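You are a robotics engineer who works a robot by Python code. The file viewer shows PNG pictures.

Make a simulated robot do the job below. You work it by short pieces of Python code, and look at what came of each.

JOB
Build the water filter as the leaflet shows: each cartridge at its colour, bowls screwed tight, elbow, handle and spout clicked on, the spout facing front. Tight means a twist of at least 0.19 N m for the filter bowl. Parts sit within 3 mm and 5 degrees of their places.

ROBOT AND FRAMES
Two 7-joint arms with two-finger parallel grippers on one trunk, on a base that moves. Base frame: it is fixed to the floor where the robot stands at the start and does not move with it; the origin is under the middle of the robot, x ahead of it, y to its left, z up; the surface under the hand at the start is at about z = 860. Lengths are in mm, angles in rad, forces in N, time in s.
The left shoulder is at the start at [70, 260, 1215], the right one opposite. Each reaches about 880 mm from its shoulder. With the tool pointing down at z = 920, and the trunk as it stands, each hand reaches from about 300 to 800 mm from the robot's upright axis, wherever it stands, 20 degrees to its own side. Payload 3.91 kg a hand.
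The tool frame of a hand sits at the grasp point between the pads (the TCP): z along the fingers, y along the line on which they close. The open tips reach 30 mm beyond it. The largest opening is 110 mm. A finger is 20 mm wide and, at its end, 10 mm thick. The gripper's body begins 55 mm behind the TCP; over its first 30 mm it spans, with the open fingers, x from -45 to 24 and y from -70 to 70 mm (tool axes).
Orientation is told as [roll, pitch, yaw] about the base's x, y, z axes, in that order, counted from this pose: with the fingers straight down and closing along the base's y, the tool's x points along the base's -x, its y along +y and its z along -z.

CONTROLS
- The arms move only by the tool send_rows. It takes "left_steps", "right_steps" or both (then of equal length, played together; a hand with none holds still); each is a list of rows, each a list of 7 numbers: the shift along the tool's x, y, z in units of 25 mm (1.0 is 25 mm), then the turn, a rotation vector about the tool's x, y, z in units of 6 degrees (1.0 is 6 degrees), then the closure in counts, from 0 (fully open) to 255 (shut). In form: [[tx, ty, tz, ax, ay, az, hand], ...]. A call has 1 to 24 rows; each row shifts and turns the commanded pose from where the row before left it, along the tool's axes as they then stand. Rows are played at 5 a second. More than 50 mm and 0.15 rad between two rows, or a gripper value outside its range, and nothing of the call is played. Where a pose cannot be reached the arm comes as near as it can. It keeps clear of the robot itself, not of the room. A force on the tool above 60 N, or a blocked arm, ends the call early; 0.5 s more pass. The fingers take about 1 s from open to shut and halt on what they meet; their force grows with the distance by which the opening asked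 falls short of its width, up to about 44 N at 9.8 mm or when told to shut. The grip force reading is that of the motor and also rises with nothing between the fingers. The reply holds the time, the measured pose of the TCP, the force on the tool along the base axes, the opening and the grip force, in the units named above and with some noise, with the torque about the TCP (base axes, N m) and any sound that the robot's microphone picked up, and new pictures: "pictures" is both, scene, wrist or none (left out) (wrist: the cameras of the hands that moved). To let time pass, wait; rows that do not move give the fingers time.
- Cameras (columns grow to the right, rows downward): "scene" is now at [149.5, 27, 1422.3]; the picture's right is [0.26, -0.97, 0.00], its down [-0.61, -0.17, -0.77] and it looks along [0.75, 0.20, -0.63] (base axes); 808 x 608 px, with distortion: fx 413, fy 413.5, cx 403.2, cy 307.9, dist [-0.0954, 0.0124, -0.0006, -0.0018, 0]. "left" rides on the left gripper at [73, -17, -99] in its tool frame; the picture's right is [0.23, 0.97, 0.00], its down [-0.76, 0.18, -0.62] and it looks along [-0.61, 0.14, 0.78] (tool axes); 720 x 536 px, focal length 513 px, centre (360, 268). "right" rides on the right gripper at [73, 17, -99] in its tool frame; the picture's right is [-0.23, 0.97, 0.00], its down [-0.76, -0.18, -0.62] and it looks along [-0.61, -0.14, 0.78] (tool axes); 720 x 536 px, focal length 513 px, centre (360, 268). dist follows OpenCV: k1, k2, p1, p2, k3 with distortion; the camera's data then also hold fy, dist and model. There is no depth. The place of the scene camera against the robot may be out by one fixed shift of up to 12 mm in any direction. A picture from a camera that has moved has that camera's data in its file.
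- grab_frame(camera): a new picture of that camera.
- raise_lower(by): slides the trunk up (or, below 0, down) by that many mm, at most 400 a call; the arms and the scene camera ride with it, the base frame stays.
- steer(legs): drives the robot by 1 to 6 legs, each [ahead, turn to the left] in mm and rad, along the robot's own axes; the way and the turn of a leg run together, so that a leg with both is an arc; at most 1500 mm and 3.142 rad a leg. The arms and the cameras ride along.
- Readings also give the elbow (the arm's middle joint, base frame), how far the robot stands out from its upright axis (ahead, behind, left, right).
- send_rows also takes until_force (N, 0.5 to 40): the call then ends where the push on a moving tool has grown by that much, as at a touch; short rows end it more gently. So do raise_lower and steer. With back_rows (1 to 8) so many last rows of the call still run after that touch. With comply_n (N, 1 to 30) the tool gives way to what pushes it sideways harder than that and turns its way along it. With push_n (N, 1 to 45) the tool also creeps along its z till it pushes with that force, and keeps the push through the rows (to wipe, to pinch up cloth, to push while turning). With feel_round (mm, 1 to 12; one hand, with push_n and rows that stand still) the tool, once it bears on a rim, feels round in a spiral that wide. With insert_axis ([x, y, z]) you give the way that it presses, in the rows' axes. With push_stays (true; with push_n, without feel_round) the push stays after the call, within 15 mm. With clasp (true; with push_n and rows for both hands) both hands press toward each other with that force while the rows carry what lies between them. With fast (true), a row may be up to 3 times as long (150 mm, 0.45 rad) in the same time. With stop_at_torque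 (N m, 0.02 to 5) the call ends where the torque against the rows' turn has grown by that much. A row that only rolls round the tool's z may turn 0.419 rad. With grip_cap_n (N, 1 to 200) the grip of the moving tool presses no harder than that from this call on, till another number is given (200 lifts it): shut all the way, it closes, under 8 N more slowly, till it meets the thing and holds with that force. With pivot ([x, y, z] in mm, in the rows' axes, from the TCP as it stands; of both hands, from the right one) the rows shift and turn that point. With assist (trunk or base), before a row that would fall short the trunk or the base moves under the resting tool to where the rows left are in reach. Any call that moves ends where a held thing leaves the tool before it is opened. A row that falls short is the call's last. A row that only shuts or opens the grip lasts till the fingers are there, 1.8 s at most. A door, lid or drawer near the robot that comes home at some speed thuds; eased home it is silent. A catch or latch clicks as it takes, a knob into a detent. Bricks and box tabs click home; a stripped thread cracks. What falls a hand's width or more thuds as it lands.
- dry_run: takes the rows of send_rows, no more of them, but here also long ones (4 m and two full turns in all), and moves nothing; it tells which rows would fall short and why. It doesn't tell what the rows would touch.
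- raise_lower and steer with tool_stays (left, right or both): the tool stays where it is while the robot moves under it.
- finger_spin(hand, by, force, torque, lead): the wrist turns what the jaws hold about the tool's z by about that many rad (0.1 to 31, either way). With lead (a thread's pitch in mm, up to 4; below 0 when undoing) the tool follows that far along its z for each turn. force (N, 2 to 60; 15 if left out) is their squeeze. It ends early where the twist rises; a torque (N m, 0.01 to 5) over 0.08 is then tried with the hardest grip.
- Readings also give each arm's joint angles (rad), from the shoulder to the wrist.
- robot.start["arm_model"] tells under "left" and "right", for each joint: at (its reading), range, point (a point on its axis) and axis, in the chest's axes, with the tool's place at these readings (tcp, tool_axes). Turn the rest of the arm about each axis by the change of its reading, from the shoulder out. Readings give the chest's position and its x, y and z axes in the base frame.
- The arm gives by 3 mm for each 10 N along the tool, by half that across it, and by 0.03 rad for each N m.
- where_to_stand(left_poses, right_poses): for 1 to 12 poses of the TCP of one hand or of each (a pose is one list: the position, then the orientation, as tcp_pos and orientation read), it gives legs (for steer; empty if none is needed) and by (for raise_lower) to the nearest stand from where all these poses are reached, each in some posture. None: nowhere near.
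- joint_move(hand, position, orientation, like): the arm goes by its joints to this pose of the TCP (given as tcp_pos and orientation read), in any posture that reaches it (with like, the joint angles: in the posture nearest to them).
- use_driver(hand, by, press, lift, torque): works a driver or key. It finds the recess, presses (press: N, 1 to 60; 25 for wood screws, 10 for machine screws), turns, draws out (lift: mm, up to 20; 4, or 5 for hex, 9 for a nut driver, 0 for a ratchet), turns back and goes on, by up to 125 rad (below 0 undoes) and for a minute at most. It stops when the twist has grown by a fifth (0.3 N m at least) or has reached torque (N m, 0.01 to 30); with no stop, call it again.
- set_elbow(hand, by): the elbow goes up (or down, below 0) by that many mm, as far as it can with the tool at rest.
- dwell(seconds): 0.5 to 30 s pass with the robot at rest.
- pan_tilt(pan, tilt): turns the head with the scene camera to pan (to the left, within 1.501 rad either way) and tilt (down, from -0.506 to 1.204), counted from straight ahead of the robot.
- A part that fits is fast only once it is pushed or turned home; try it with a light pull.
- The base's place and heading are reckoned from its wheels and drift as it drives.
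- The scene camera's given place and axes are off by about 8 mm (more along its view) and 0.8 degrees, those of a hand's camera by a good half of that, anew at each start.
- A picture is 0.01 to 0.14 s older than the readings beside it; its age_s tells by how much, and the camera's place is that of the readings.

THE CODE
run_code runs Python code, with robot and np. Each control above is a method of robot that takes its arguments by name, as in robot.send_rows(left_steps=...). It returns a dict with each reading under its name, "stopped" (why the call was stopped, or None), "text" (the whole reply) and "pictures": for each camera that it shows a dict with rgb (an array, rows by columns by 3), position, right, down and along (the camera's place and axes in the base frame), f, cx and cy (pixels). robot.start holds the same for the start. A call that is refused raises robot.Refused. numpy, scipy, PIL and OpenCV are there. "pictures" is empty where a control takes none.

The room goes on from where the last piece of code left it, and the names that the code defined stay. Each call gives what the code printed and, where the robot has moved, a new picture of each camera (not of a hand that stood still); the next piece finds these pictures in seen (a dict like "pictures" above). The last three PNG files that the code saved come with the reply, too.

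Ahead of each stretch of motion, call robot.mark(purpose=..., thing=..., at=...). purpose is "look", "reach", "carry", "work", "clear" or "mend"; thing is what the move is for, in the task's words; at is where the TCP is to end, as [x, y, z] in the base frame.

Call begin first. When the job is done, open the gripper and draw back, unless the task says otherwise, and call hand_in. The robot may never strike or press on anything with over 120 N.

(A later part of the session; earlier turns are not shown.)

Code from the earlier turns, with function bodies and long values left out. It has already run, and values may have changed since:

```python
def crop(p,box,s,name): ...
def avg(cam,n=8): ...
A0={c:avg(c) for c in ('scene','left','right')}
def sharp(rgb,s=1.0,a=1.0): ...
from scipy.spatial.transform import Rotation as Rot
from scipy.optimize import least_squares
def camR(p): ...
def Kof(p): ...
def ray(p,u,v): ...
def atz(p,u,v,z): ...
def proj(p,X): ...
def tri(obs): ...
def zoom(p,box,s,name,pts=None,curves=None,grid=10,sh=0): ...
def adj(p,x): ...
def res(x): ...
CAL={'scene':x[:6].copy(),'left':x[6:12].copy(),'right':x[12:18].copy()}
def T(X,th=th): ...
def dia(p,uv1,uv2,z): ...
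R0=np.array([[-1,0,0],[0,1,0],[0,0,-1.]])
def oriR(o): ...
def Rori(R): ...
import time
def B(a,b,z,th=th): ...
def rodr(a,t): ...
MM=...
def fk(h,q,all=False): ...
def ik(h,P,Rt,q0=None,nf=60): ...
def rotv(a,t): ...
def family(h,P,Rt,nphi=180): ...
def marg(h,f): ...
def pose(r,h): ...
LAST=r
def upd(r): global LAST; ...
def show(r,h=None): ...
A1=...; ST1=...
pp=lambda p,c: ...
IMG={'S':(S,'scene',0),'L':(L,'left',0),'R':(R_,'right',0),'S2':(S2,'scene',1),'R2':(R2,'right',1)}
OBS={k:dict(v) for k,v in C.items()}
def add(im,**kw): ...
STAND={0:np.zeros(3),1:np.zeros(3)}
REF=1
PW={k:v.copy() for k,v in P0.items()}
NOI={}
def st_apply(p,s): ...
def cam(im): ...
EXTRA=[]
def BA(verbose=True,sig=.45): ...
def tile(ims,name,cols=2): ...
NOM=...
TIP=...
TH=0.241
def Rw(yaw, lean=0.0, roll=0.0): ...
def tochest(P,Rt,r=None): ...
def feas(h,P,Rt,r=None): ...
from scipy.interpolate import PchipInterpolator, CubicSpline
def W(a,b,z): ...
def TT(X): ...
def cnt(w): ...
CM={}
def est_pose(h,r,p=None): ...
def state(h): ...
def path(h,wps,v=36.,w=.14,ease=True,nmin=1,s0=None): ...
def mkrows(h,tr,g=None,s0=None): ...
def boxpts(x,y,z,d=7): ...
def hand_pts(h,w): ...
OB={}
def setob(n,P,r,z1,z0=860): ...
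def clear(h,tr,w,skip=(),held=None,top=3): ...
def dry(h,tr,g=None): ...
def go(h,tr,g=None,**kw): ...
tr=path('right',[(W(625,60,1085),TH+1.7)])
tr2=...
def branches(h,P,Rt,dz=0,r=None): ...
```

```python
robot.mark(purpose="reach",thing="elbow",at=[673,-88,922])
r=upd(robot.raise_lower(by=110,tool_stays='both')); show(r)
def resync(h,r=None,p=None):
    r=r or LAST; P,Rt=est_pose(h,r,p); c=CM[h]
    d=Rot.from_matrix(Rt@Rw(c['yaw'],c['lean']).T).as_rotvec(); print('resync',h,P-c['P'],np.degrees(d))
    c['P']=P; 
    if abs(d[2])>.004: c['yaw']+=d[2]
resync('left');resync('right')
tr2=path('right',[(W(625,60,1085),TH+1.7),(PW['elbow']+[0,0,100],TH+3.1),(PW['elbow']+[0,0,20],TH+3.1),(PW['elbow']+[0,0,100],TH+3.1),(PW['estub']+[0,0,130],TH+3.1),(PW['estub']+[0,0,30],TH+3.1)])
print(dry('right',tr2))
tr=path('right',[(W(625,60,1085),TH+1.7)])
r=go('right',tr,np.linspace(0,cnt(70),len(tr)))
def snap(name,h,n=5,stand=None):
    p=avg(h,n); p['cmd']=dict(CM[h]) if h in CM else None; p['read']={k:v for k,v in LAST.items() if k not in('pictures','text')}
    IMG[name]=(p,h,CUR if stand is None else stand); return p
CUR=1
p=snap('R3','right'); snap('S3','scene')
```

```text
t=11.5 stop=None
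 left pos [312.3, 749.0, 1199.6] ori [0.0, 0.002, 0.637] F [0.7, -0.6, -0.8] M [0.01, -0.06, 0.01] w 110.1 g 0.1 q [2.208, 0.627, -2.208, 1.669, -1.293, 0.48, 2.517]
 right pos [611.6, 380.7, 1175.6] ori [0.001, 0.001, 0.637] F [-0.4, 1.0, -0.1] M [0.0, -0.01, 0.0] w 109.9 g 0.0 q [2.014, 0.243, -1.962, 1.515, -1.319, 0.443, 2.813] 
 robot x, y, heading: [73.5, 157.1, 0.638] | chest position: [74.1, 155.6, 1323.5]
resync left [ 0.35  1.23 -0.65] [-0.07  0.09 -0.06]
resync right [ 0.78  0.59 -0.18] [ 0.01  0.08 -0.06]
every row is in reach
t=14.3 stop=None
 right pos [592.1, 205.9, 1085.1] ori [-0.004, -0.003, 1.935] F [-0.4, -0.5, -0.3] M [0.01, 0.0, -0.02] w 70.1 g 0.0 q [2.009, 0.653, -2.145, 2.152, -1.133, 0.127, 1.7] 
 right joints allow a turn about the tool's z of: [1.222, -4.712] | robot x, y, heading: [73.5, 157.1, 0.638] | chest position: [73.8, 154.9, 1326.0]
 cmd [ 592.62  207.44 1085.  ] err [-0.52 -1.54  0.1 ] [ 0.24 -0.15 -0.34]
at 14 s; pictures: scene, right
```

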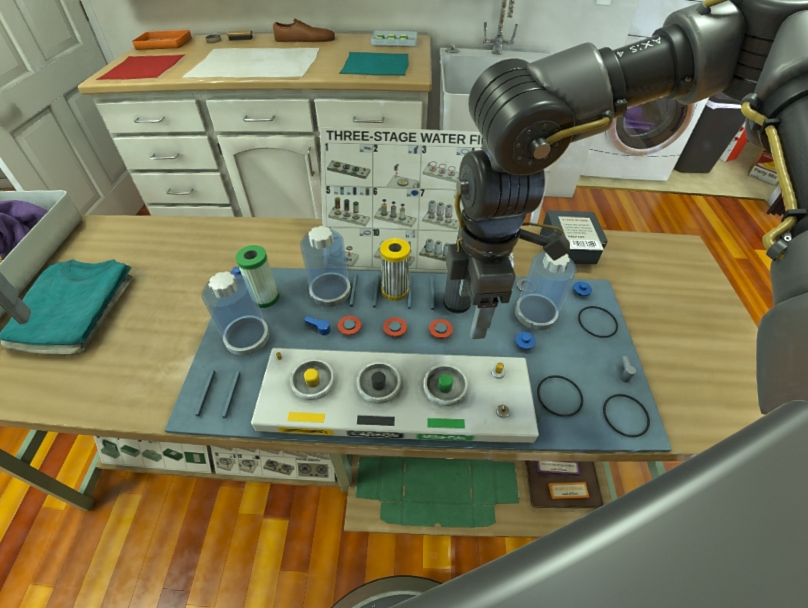

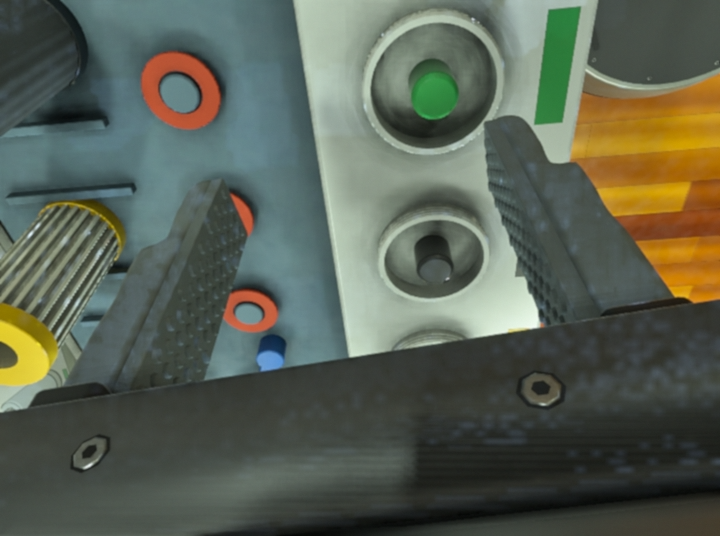

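```python
from scipy.ndimage import map_coordinates, gaussian_filter1d
def circ(X,r,n=72,R=None):
    t=np.linspace(0,2*np.pi,n,endpoint=False); d=np.stack([np.cos(t),np.sin(t),0*t],1)
    return np.array(X)+r*(d if R is None else d@R.T)
def fitc(p,X0,r0,win=3.,col=None,pol=0,fixr=False,arc=None,n=90,ridge=False,iters=3):
    """fit a level circle at height X0[2]; col: colour weights; pol +1: value rises outward; arc: list of (deg0,deg1) in base azimuth"""
    if isinstance(p,str): p=cam(p)
    img=p['rgb'].astype(float); X=np.array(X0,float); r=r0
    t=np.linspace(0,2*np.pi,n,endpoint=False)
    if arc is not None:
        m=np.zeros(n,bool)
        for a0,a1 in arc: m|=((np.degrees(t)-a0)%360)<=((a1-a0)%360)
        t=t[m]
    d=np.stack([np.cos(t),np.sin(t),0*t],1); mmpx=np.linalg.norm(X-p['position'])/p['f']
    for it in range(iters):
        w=max(win*(.6**it),min(win,2*mmpx)); rs=np.arange(-w-3*mmpx,w+3*mmpx,mmpx/4)+r
        uv=proj(p,(X+d[:,None,:]*rs[None,:,None]).reshape(-1,3))
        ins=((uv[:,0]>1)&(uv[:,0]<img.shape[1]-2)&(uv[:,1]>1)&(uv[:,1]<img.shape[0]-2)).reshape(len(t),-1).all(1)
        pr=np.stack([map_coordinates(img[...,c],[uv[:,1],uv[:,0]],order=1,mode='nearest') for c in range(3)],-1).reshape(len(t),len(rs),3)
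        if ridge: g=gaussian_filter1d(pr.mean(-1),max(3,ridge/mmpx*4),axis=1,order=2,mode='nearest')
        else:
            g=gaussian_filter1d(pr,3,axis=1,order=1,mode='nearest')
            if col is None and pol==0: g=np.linalg.norm(g,axis=-1)
            else:
                g=g@np.array(col if col is not None else [1/3]*3); g=g*pol if pol else np.abs(g)
        g=np.where(np.abs(rs-r)<=w,g,-1e9); j=g.argmax(1); gm=g.max(1)
        ok=ins&(gm>.25*np.percentile(gm[ins],70))&(np.abs(rs[j]-r)<w-mmpx/4)
        E=(X+d*rs[j][:,None])[ok]
        f=lambda x:np.hypot(E[:,0]-x[0],E[:,1]-x[1])-(r0 if fixr else x[2])
        s=least_squares(f,[X[0],X[1],r],loss='cauchy',f_scale=mmpx*(.8 if it==0 else .4)); X[:2]=s.x[:2]; r=r0 if fixr else s.x[2]
    inl=np.abs(s.fun)<mmpx*.8
    return dict(X=X,r=r,uv=proj(p,X)[0],inl=int(inl.sum()),n=len(t),E=proj(p,E[inl]),c=proj(p,circ(X,r)))
def pf(n,f): print(n,f['X'],'T',TT(f['X'])[:2],'r %.2f'%f['r'],'uv',f['uv'],'inl %d/%d'%(f['inl'],f['n']))
c=cam('R3')
zoom(c,(340,0,540,330),4.2,'a.png',pts=[proj(c,PW[k])[0] for k in PW],grid=20)
zoom(c,(120,30,320,380),4,'b.png',pts=[proj(c,PW[k])[0] for k in PW],grid=20)
c=cam('S3'); zoom(c,(315,125,480,265),8,'c.png',grid=0,sh=1)
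```

```text
at 14 s; pictures: a.png, b.png, c.png
```

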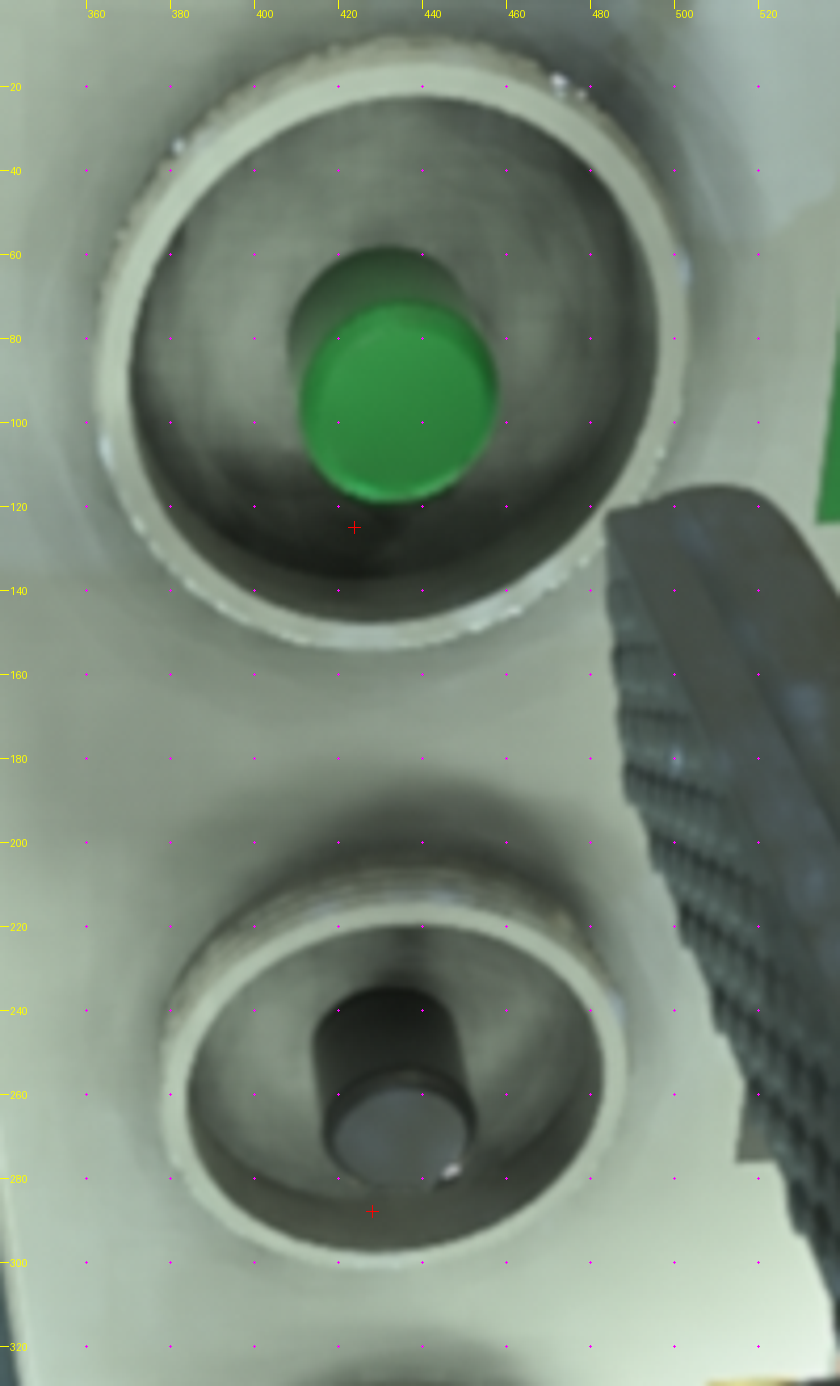

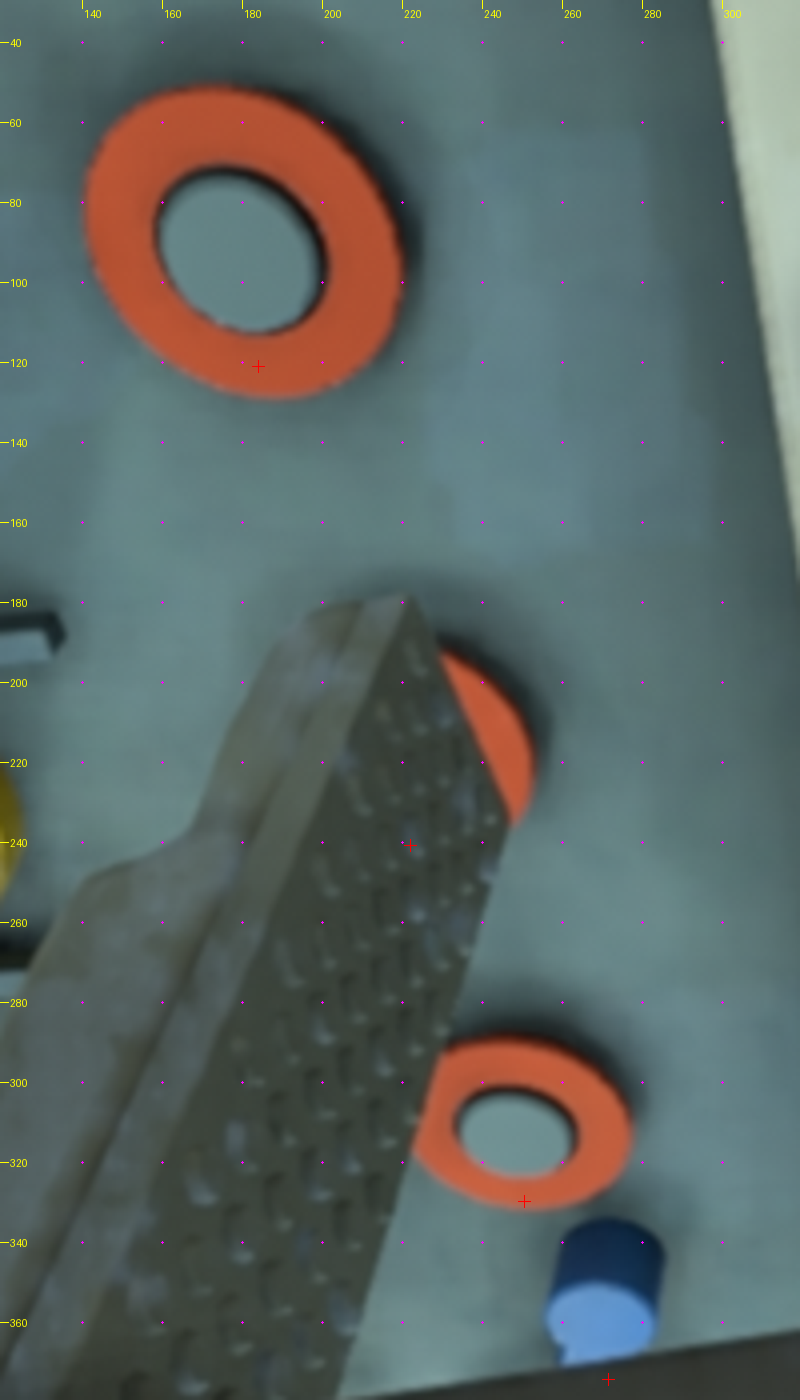

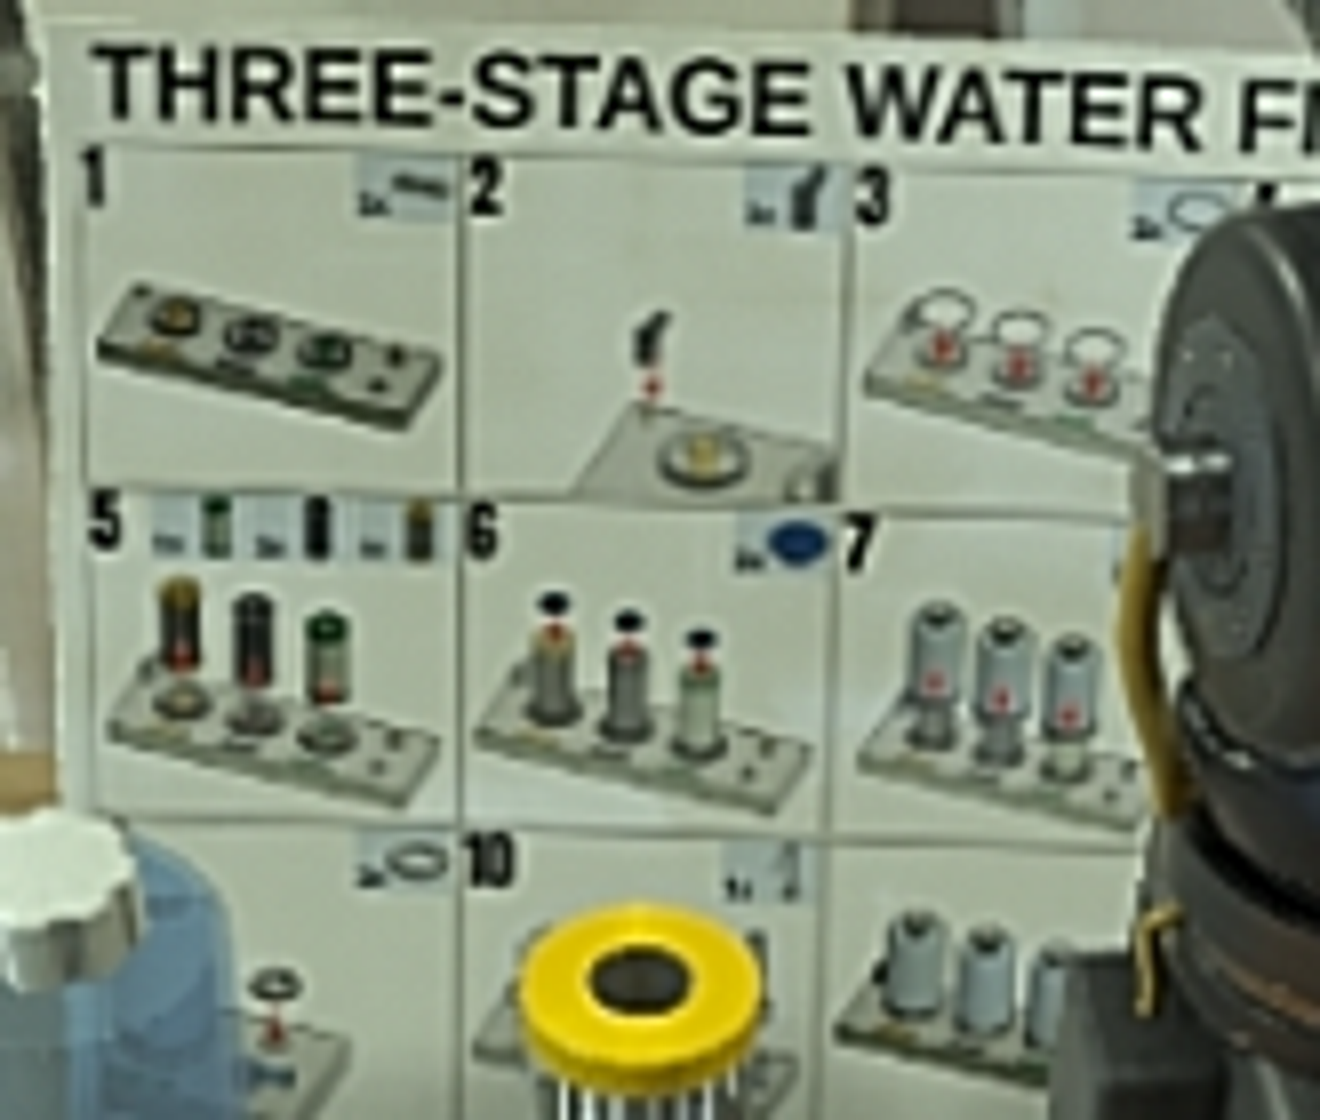

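```python
add('R3',pG=(434.7,96),pK=(434.9,269.5),w3=(179.7,93.3),w1=(248.4,313),handle=(269.7,359.5))
HEAD={0:0.001,1:0.638}; SSH=np.zeros(3); FG=np.array([0,30.,10.])
def cam(im):
    p,c,s=IMG[im]; q=adj(p,CAL[c]+NOI.get(im,0))
    if c=='scene': q['position']=q['position']+rodr([0,0,1],HEAD[s])@SSH
    return st_apply(q,STAND[s])
FOBS=[(h,110.,sx,sy,uv) for h in TIP for (sx,sy),uv in TIP[h].items()]
FOBS+=[('right',70.1,1,-1,(222,177.5)),('right',70.1,1,1,(483.5,121.3))]
def BA(verbose=True,sig=.45,only=None):
    ks=[k for k in OBS if len(OBS[k])>=2]; ims=list(IMG); sts=[s for s in STAND if s!=REF]; cn=['scene','left','right']
    ims=[i for i in ims if any(i in OBS[k] for k in ks)]
    for k in ks:
        if k not in PW: PW[k]=tri([(cam(i),*uv[:2]) for i,uv in OBS[k].items()])[0]
    x0=np.concatenate([CAL[c] for c in cn]+[SSH,FG-[0,30,10]]+[STAND[s] for s in sts]+[NOI.get(i,np.zeros(6)) for i in ims]+[PW[k] for k in ks])
    o1=24;o2=o1+3*len(sts);o3=o2+6*len(ims)
    per={i:([j for j,k in enumerate(ks) if i in OBS[k]],np.array([OBS[k][i][:2] for k in ks if i in OBS[k]]),np.array([(OBS[k][i][2] if len(OBS[k][i])>2 else sig) for k in ks if i in OBS[k]])) for i in ims}
    def unpack(x):
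        for j,c in enumerate(cn): CAL[c]=x[6*j:6*j+6].copy()
        SSH[:]=x[18:21]; FG[:]=x[21:24]+[0,30,10]
        for j,s in enumerate(sts): STAND[s]=x[o1+3*j:o1+3*j+3].copy()
        for j,i in enumerate(ims): NOI[i]=x[o2+6*j:o2+6*j+6].copy()
        X=x[o3:].reshape(-1,3)
        for j,k in enumerate(ks): PW[k]=X[j].copy()
        return X
    pri=np.concatenate([[4,4,7,.008,.008,.008],[2.5,2.5,4]+[.005]*3,[2.5,2.5,4]+[.005]*3,[6,6,6],[2,1.5,.4]]+[[20,20,.03]]*len(sts)+[[.8]*3+[.0015]*3]*len(ims))
    def f(x):
        X=unpack(x); r=[x[:o3]/pri]
        for i in ims:
            idx,uv,sg=per[i]; r.append(((proj(cam(i),X[idx])-uv)/sg[:,None]).ravel())
        nm={h:adj(NOM[h],CAL[h]) for h in NOM}
        for h,w,sx,sy,uv in FOBS: r.append((proj(nm[h],[sx*FG[2],sy*(w/2+FG[0]),FG[1]])[0]-uv)/1.2)
        for e in EXTRA: r.append(np.atleast_1d(e()))
        return np.concatenate(r)
    s=least_squares(f,x0,x_scale='jac',max_nfev=12,loss='soft_l1',f_scale=2); unpack(s.x)
    if verbose:
        cov=np.linalg.pinv(s.jac.T@s.jac); sd=np.sqrt(np.diag(cov))
        print('cost',s.cost,len(s.fun)-len(s.x),'SSH',SSH,'FG',FG,sd[21:24])
        for j,c in enumerate(cn): print(c,CAL[c][:3],np.degrees(CAL[c][3:]),'+-',sd[6*j:6*j+3],np.degrees(sd[6*j+3:6*j+6]))
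        for s_ in sts: print('stand',s_,STAND[s_][:2],np.degrees(STAND[s_][2]))
        for j,k in enumerate(ks):
            if only is not None and k not in only: continue
            e=max(np.abs(proj(cam(i),PW[k])[0]-uv[:2]).max() for i,uv in OBS[k].items())
            print('%7s'%k,PW[k],'T',T(PW[k],TH)[:2],'sd',sd[o3+3*j:o3+3*j+3].round(1),'e %.1f'%e)
t0=time.time();BA();print(time.time()-t0)
c=cam('S3'); zoom(c,(190,215,430,445),5.5,'a.png',pts=[proj(c,PW[k])[0] for k in PW],sh=.6);zoom(c,(420,215,680,455),5.5,'b.png',pts=[proj(c,PW[k])[0] for k in PW],sh=.6)
```

```text
cost 263.3184006680483 107 SSH [-0.06 -0.09 -0.  ] FG [ 4.15 36.34 10.32] [1.09 2.55 0.23]
scene [-0.07  7.16 -7.7 ] [-0.74  0.52 -0.2 ] +- [3.05 4.21 4.21] [0.25 0.2  0.16]
left [-1.31 -1.59  0.41] [0.   0.17 0.2 ] +- [0.75 1.45 2.3 ] [0.21 0.21 0.13]
right [ 5.35 -0.31  0.34] [ 0.14  0.41 -0.49] +- [1.94 1.44 2.3 ] [0.2  0.22 0.14]
stand 0 [5.47 0.35] -0.5764990250935754
     w1 [639.82 434.78 891.39] T [725.1  269.51] sd [2.5 1.5 4. ] e 0.3
     w2 [660.91 349.37 890.78] T [725.19 181.53] sd [2.6 1.7 4. ] e 0.3
     w3 [681.85 263.4  890.57] T [725.01  93.05] sd [2.6 2.1 3.9] e 0.3
     cy [758.54 378.05 999.78] T [826.84 186.08] sd [3.3 1.6 3.6] e 0.2
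     ck [762.66 247.69 998.49] T [799.73  58.51] sd [3.1 2.2 3.4] e 0.4
     cg [664.79 631.46 998.92] T [796.29 454.54] sd [3.2 2.8 4. ] e 0.6
 handle [620.07 479.42 898.6 ] T [716.58 317.57] sd [2.5 1.5 4.1] e 0.6
   capA [697.27 102.68 898.33] T [701.62 -66.71] sd [2.8 3.  3.8] e 1.2
   capB [871.49  -4.89 898.32] T [ 845.13 -212.75] sd [4.4 3.8 4.4] e 0.6
  elbow [673.36 -88.36 904.16] T [ 632.82 -246.52] sd [2.8 4.  4.1] e 0.9
     o3 [792.93 -40.21 880.89] T [ 760.41 -228.3 ] sd [3.7 3.9 4.4] e 0.1
  sstub [596.53 146.03 936.05] T [614.15  -0.56] sd [2.2 2.7 3.6] e 0.3
  estub [517.91 516.32 926.72] T [626.17 377.78] sd [2.  1.7 3.9] e 0.3
  bowlM [ 720.35  508.32 1033.55] T [820.85 321.71] sd [3.4 2.  3.8] e 0.5
    mBR [641.57 102.74 911.46] T [647.55 -53.36] sd [2.5 3.  3.8] e 0.6
    mBL [534.74 540.51 912.64] T [648.29 397.26] sd [2.1 1.8 4. ] e 0.2
  matBR [927.26 -69.17 878.15] T [ 883.96 -288.48] sd [5.4 4.3 5.1] e 0.2
     pY [492.74 442.25 936.25] T [584.05 311.87] sd [2.9 2.7 5. ] e 0.1
     pK [518.05 334.7  936.25] T [582.97 201.38] sd [1.9 1.8 3.7] e 0.6
     pG [544.42 227.59 934.74] T [583.    91.08] sd [2.  2.3 3.7] e 0.6
  hstub [527.38 129.13 924.95] T [542.96  -0.47] sd [2.8 2.9 4.5] e 0.1
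     o1 [601.7   29.31 878.67] T [ 591.31 -115.14] sd [3.4 3.5 5. ] e 0.0
     o2 [592.12 -86.61 880.14] T [ 554.34 -225.43] sd [3.4 4.3 5. ] e 0.1
    mFL [395.06 505.44 913.44] T [504.28 396.54] sd [2.3 3.3 5.5] e 0.2
    mFR [502.94  67.77 908.42] T [504.58 -54.22] sd [2.6 3.3 4.6] e 0.1
  bowlL [ 560.95  613.66 1036.89] T [691.21 462.04] sd [4.4 5.  5. ] e 0.2
  bowlR [ 785.67   87.22 1031.3 ] T [ 783.78 -102.81] sd [5.  3.2 4. ] e 0.2
0.7567784786224365
at 14 s; pictures: a.png, b.png
```

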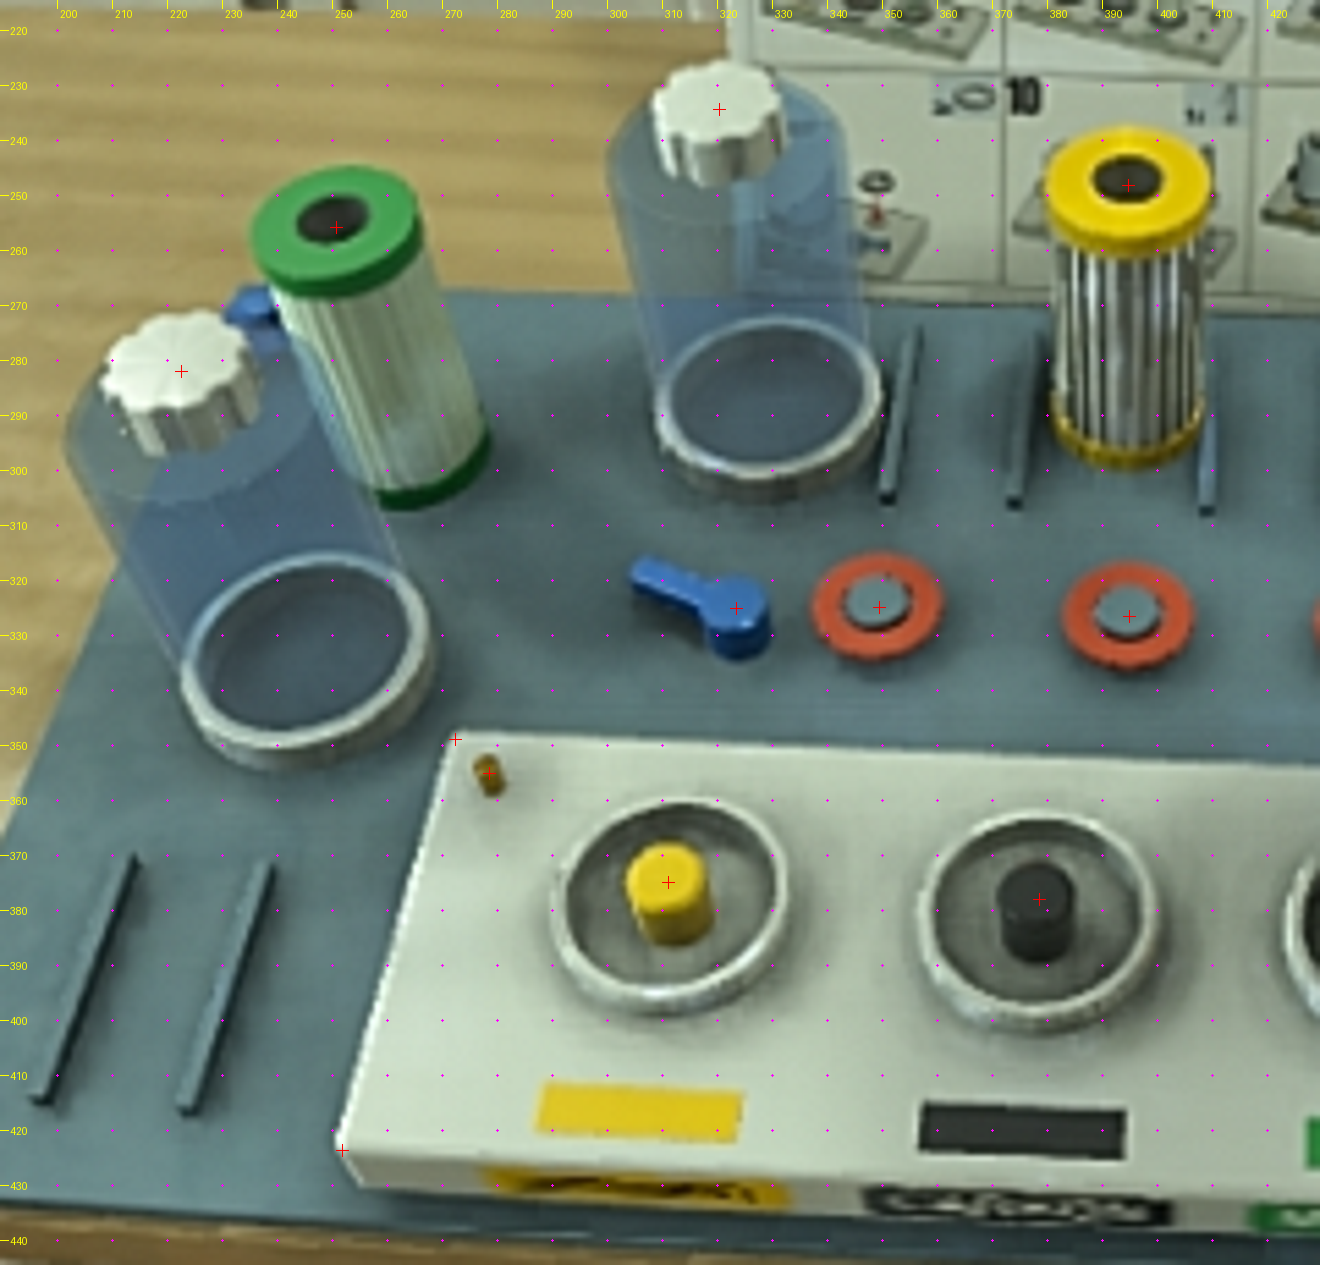

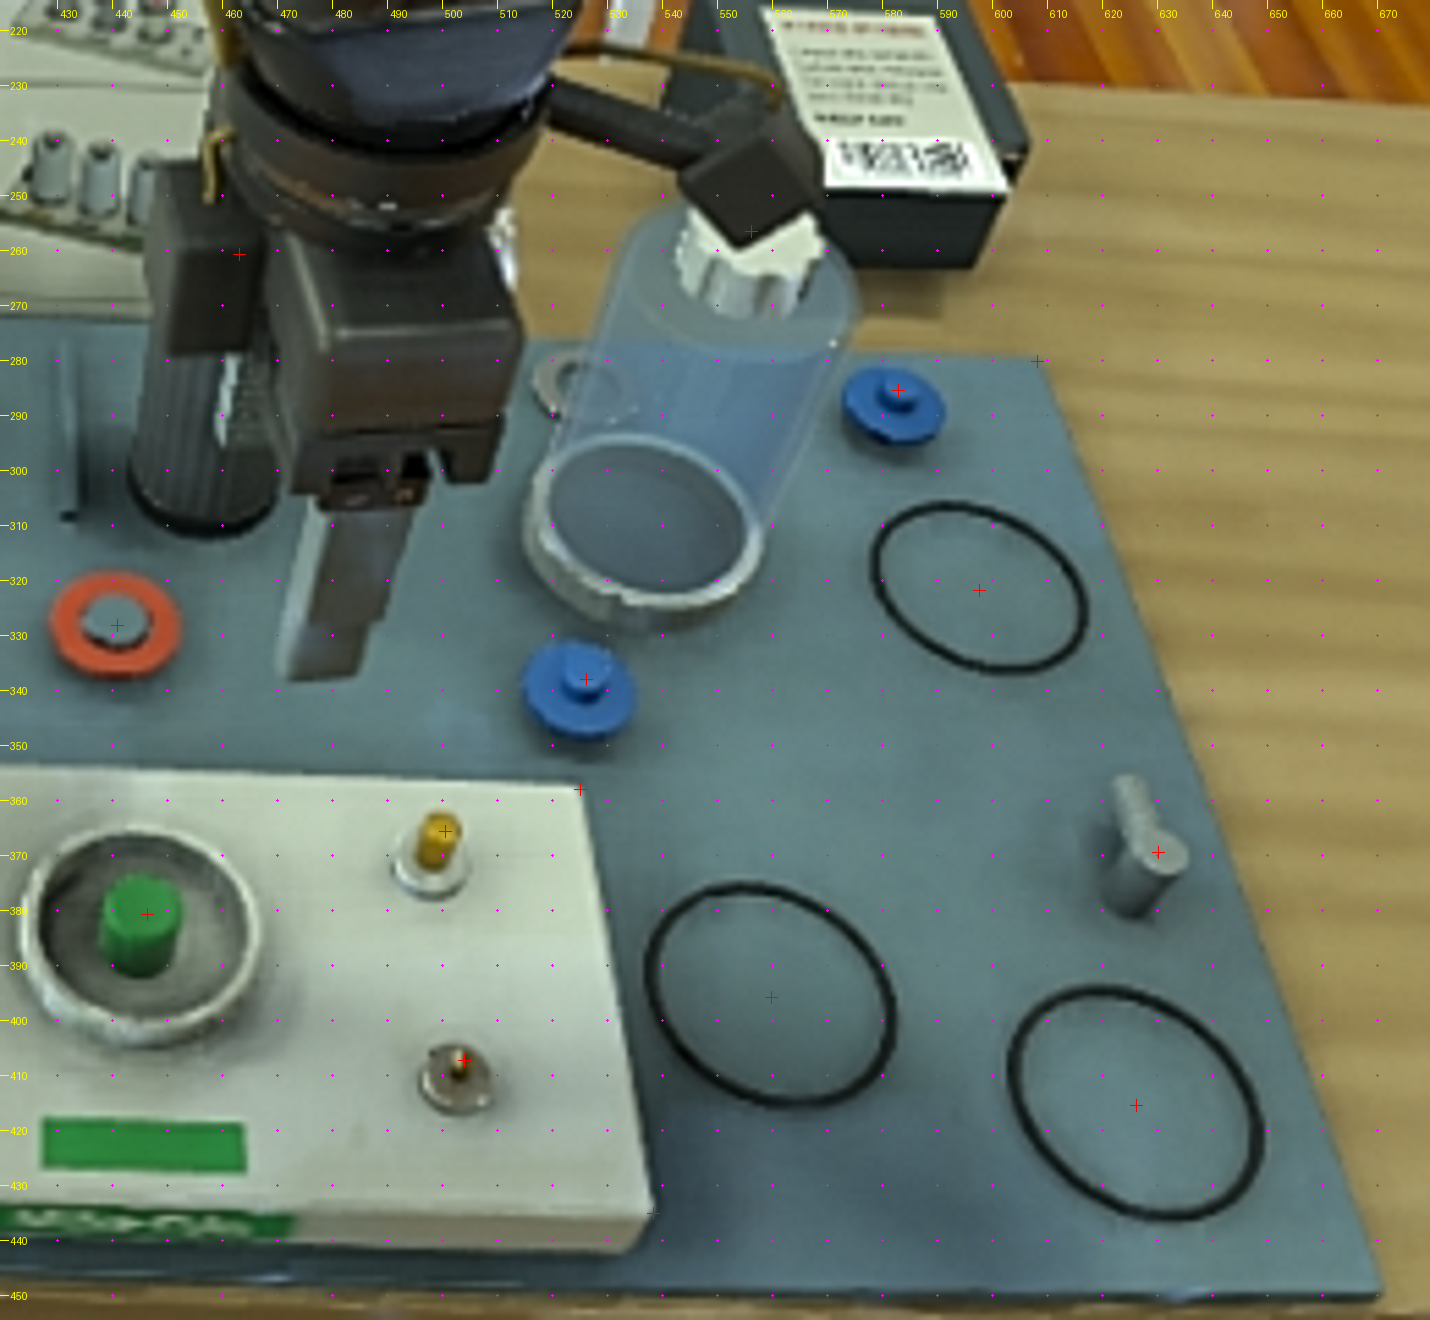

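```python
add('S3',w1=(349,324),w2=(394.5,325.6),w3=(440.6,327.2),cy=(394.6,247),cg=(250,254.4),handle=(323.3,323.6),capA=(526,336.3),capB=(582.7,285),elbow=(630,368.9),o3=(597.5,321.3),sstub=(500.2,365.2),estub=(278,354),bowlM=(320,233.3),
  mBR=(525.5,357),mBL=(272,347.7),matBR=(608,279.3),pY=(310.7,373.8),pK=(377.9,377.2),pG=(445.5,379.8),o1=(559.7,395.3),o2=(626,415),mFL=(250.5,423),mFR=(538.7,435.5),bowlL=(221.5,280.5))
import inspect
_ls=least_squares
def least_squares(f,x0,*a,**k):
    if len(x0)>30: k=dict(method='lm',x_scale='jac',max_nfev=len(x0)*12); return _ls(lambda x:f(x-1000),np.array(x0)+1000,**k) if False else _lm(f,x0)
    return _ls(f,x0,*a,**k)
class _S: pass
def _lm(f,x0,it=7):
    x=np.array(x0,float); s=_S()
    for k in range(it):
        r=f(x); J=np.empty((len(r),len(x)))
        for j in range(len(x)):
            d=x.copy(); d[j]+=1e-5; J[:,j]=(f(d)-r)/1e-5
        w=np.ones(len(r)) if k<3 else 1/np.sqrt(np.maximum(1,np.abs(r)/2.5))
        dx=np.linalg.lstsq(J*w[:,None],-r*w,rcond=None)[0]; x+=dx
    s.x=x; s.fun=f(x); s.jac=J*w[:,None]; s.cost=.5*(s.fun**2).sum(); return s
t0=time.time();BA();print(time.time()-t0)
for i in NOI: print(i,NOI[i][:3],np.degrees(NOI[i][3:]))
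c=cam('S3'); P,Rt=pose(LAST,'right')
zoom(c,(430,200,600,360),7,'a.png',pts=[proj(c,cam('R3')['position'])[0]]+[proj(c,P+Rt@np.array([sx*10,sy*(35+d),30]))[0] for sx in(-1,1) for sy in(-1,1) for d in (0,10)])
```

```text
cost 35.410415357930546 155 SSH [-3.29 -1.17 -0.39] FG [ 1.26 29.9   9.81] [0.48 1.26 0.14]
scene [ 3.11  4.   -9.13] [-0.83  0.68  0.02] +- [2.73 3.16 3.7 ] [0.2  0.15 0.12]
left [-2.05  0.22  3.18] [-0.23  0.1   0.29] +- [0.56 0.88 1.47] [0.18 0.19 0.11]
right [1.02 2.64 3.32] [ 0.08  0.04 -0.14] +- [0.43 0.83 1.51] [0.14 0.14 0.1 ]
stand 0 [ 4.7  -0.08] -0.9340173544328595
     w1 [650.6  432.76 881.98] T [735.09 264.97] sd [1.  1.1 2.2] e 0.2
     w2 [671.54 345.27 881.38] T [734.54 175.02] sd [1.  1.  2.4] e 0.2
     w3 [691.73 257.33 882.18] T [733.16  84.8 ] sd [0.9 0.9 2.1] e 0.2
     cy [771.95 373.91 992.47] T [838.89 178.85] sd [1.7 1.  2.4] e 0.1
     ck [774.69 240.29 991.59] T [809.65  48.45] sd [1.4 1.  2.2] e 0.4
     cg [677.64 633.67 992.1 ] T [809.3  453.62] sd [1.7 2.4 2.7] e 0.2
 handle [630.87 478.54 889.22] T [726.86 314.14] sd [1.  1.2 2.3] e 0.6
   capA [706.46  93.24 890.25] T [708.29 -78.07] sd [1.3 1.1 2.3] e 0.9
   capB [885.1  -18.21 887.65] T [ 855.17 -228.93] sd [2.5 1.5 3. ] e 0.5
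  elbow [ 679.39 -100.94  896.28] T [ 635.66 -260.18] sd [1.6 1.4 2.7] e 0.7
     o3 [803.3  -53.45 870.91] T [ 767.33 -243.63] sd [2.1 1.5 2.9] e 0.2
  sstub [603.86 138.08 927.93] T [619.37 -10.03] sd [1.  1.  2.2] e 0.3
  estub [526.58 516.56 918.73] T [634.65 375.95] sd [1.  1.4 2.3] e 0.3
  bowlM [ 733.33  507.42 1027.44] T [833.24 317.73] sd [1.8 1.7 2.6] e 0.4
    mBR [649.76  93.37 902.82] T [653.27 -64.41] sd [1.2 1.1 2.3] e 0.6
    mBL [544.03 541.22 904.2 ] T [657.49 395.74] sd [1.1 1.5 2.4] e 0.3
  matBR [943.69 -84.85 865.41] T [ 896.16 -307.63] sd [3.4 1.8 3.6] e 0.3
     pY [499.29 440.16 930.14] T [589.92 308.27] sd [1.9 1.9 3.3] e 0.1
     pK [525.08 331.03 928.83] T [588.91 196.14] sd [0.8 1.  1.9] e 0.4
     pG [550.7  222.1  928.12] T [587.79  84.24] sd [0.8 0.9 1.9] e 0.3
  hstub [531.32 121.38 919.51] T [544.94  -8.94] sd [2.2 1.1 3.4] e 0.2
     o1 [607.5   19.21 870.48] T [ 594.53 -126.34] sd [2.4 1.4 3.6] e 0.1
     o2 [597.29 -99.02 871.33] T [ 556.4  -238.72] sd [2.4 1.9 3.7] e 0.1
    mFL [400.26 505.8  906.53] T [509.42 395.65] sd [1.6 2.3 3.5] e 0.4
    mFR [504.76  59.28 904.22] T [504.32 -62.91] sd [1.8 1.3 3.2] e 0.5
  bowlL [ 573.45  618.36 1029.11] T [704.46 463.63] sd [2.6 3.2 3.2] e 0.2
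  bowlR [ 795.8    76.69 1025.6 ] T [ 791.1  -115.47] sd [4.1 1.3 3.2] e 0.2
0.9920518398284912
S [ 0.27 -0.01  0.06] [-0.    0.03 -0.02]
L [-0.01  0.43  0.17] [-0.03  0.02 -0.  ]
R [ 0.02 -0.42 -0.39] [ 0.04  0.02 -0.01]
S2 [-0.03  0.23 -0.38] [-0.01 -0.02 -0.02]
R2 [-0.28 -0.01  0.23] [-0.01 -0.03 -0.  ]
R3 [-0.06  0.11  0.06] [-0.    0.02 -0.04]
S3 [-0.12 -0.05  0.2 ] [-0.02  0.02  0.04]
at 14 s; pictures: a.png
```

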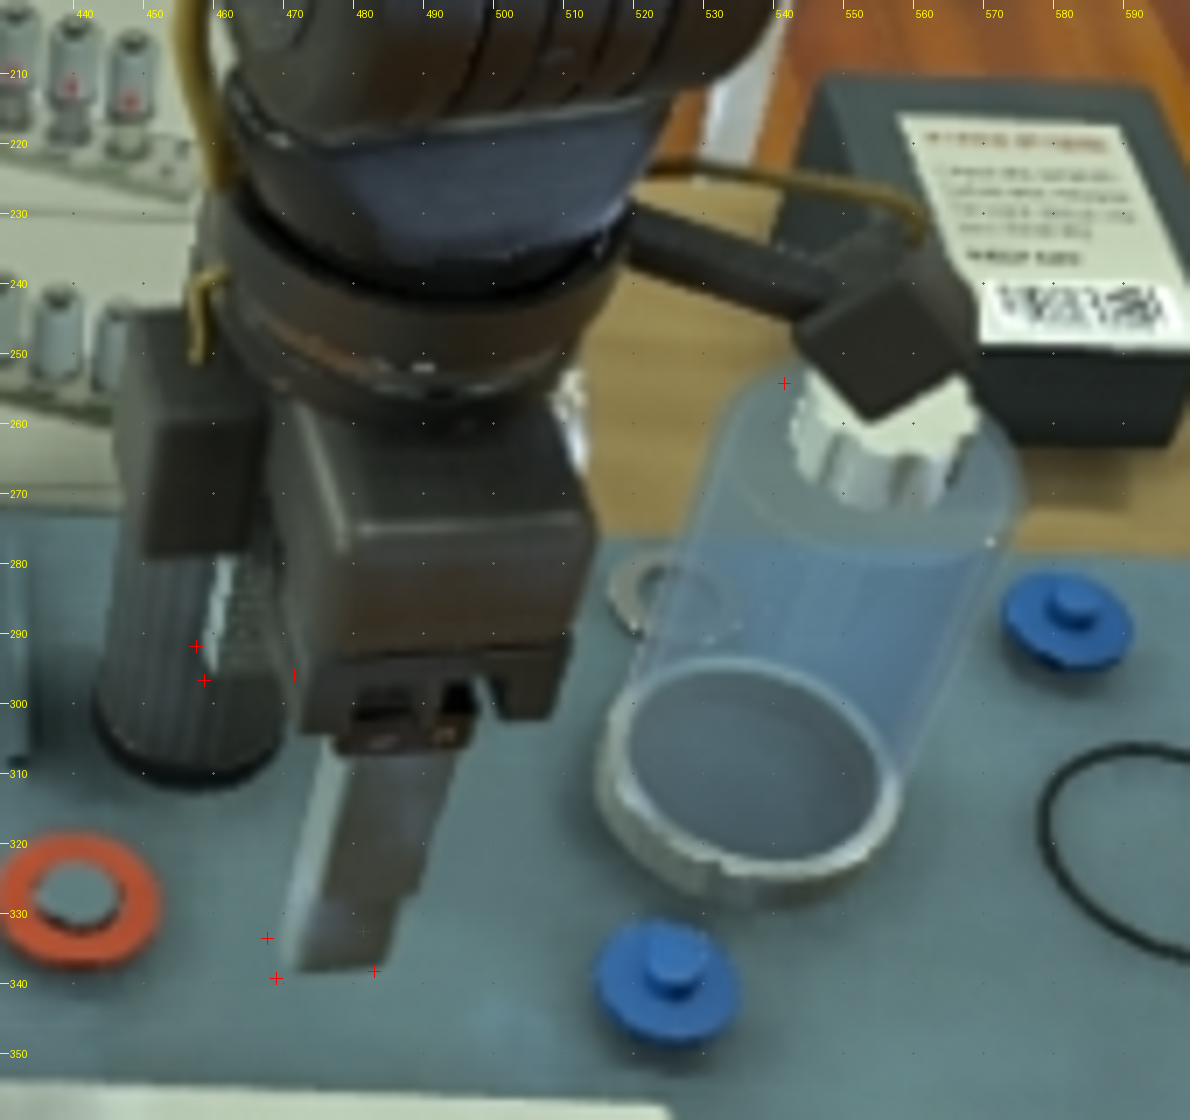

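```python
for im,uv in (('R',(464,164.5)),('S3',(624.6,357)),('S2',(651.7,319.5)),('S',(533,345.5))):
    X=atz(cam(im),*uv,PW['elbow'][2]-6); d=X-PW['elbow']; print(im,d,np.degrees(np.arctan2(d[1],d[0])))
d=PW['mFL']+PW['mBL']-PW['mFR']-PW['mBR']; print(np.degrees(np.arctan2(-d[0],d[1])))
d=PW['pY']-PW['pG']; print(np.degrees(np.arctan2(-d[0],d[1])))
def scene_obs():
    OB.clear()
    for k in('cy','ck','cg'): setob(k,PW[k],26.5,993)
    for k in('bowlL','bowlM','bowlR'): setob(k,PW[k],42,1011); setob(k+'k',PW[k],22,1029)
    setob('spout',W(855,-22,0),14,1035);setob('spout2',W(820,-26,0),14,1040);setob('spout3',W(785,-30,0),14,1015)
    for k in('pY','pK','pG'): setob(k,PW[k],12,929); setob(k+'c',PW[k],37,917)
    setob('sstub',PW['sstub'],12,929);setob('hstub',PW['hstub'],12,919);setob('handle',PW['handle'],12,890);setob('capA',PW['capA'],23,891);setob('capB',PW['capB'],23,891)
scene_obs()
tr=path('right',[(PW['elbow']+[-20,90,150],TH+2.7),(PW['elbow']+[0,0,85],TH+np.pi)])
print(len(tr),clear('right',tr,70),dry('right',tr))
r=go('right',tr,np.linspace(cnt(70),cnt(40),len(tr)))
p=snap('R4','right'); snap('S4','scene')
c=cam('R4'); zoom(c,(240,20,520,300),4.5,'a.png',pts=[proj(c,PW[k])[0] for k in PW],grid=20)
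```

```text
R [31.72  6.8  -6.  ] 12.10739655566607
S3 [30.14  5.81 -6.  ] 10.905493149898994
S2 [31.94  5.52 -6.  ] 9.803475732683207
S [32.95  7.86 -6.  ] 13.40726728704499
13.227611898646622
13.264893682822981
13 [('bowlR', (81, 6)), ('bowlRk', (99, 6)), ('spout3', (100, 4))] every row is in reach
t=18.1 stop=None
 right pos [677.1, -100.8, 980.2] ori [-0.002, 0.003, -2.899] F [-0.3, -0.2, -0.8] M [0.02, -0.04, -0.02] w 39.8 g 0.1 q [1.951, 1.503, -2.281, 1.934, -1.25, -0.093, -0.768] 
 right joints allow a turn about the tool's z of: [3.665, -2.094] | robot x, y, heading: [73.4, 157.1, 0.638] | chest position: [73.7, 154.4, 1323.9]
 cmd [ 679.39 -100.94  981.28] err [-2.29  0.14 -1.08] [ 0.15 -0.14  0.09]
at 18 s; pictures: scene, right, a.png
```

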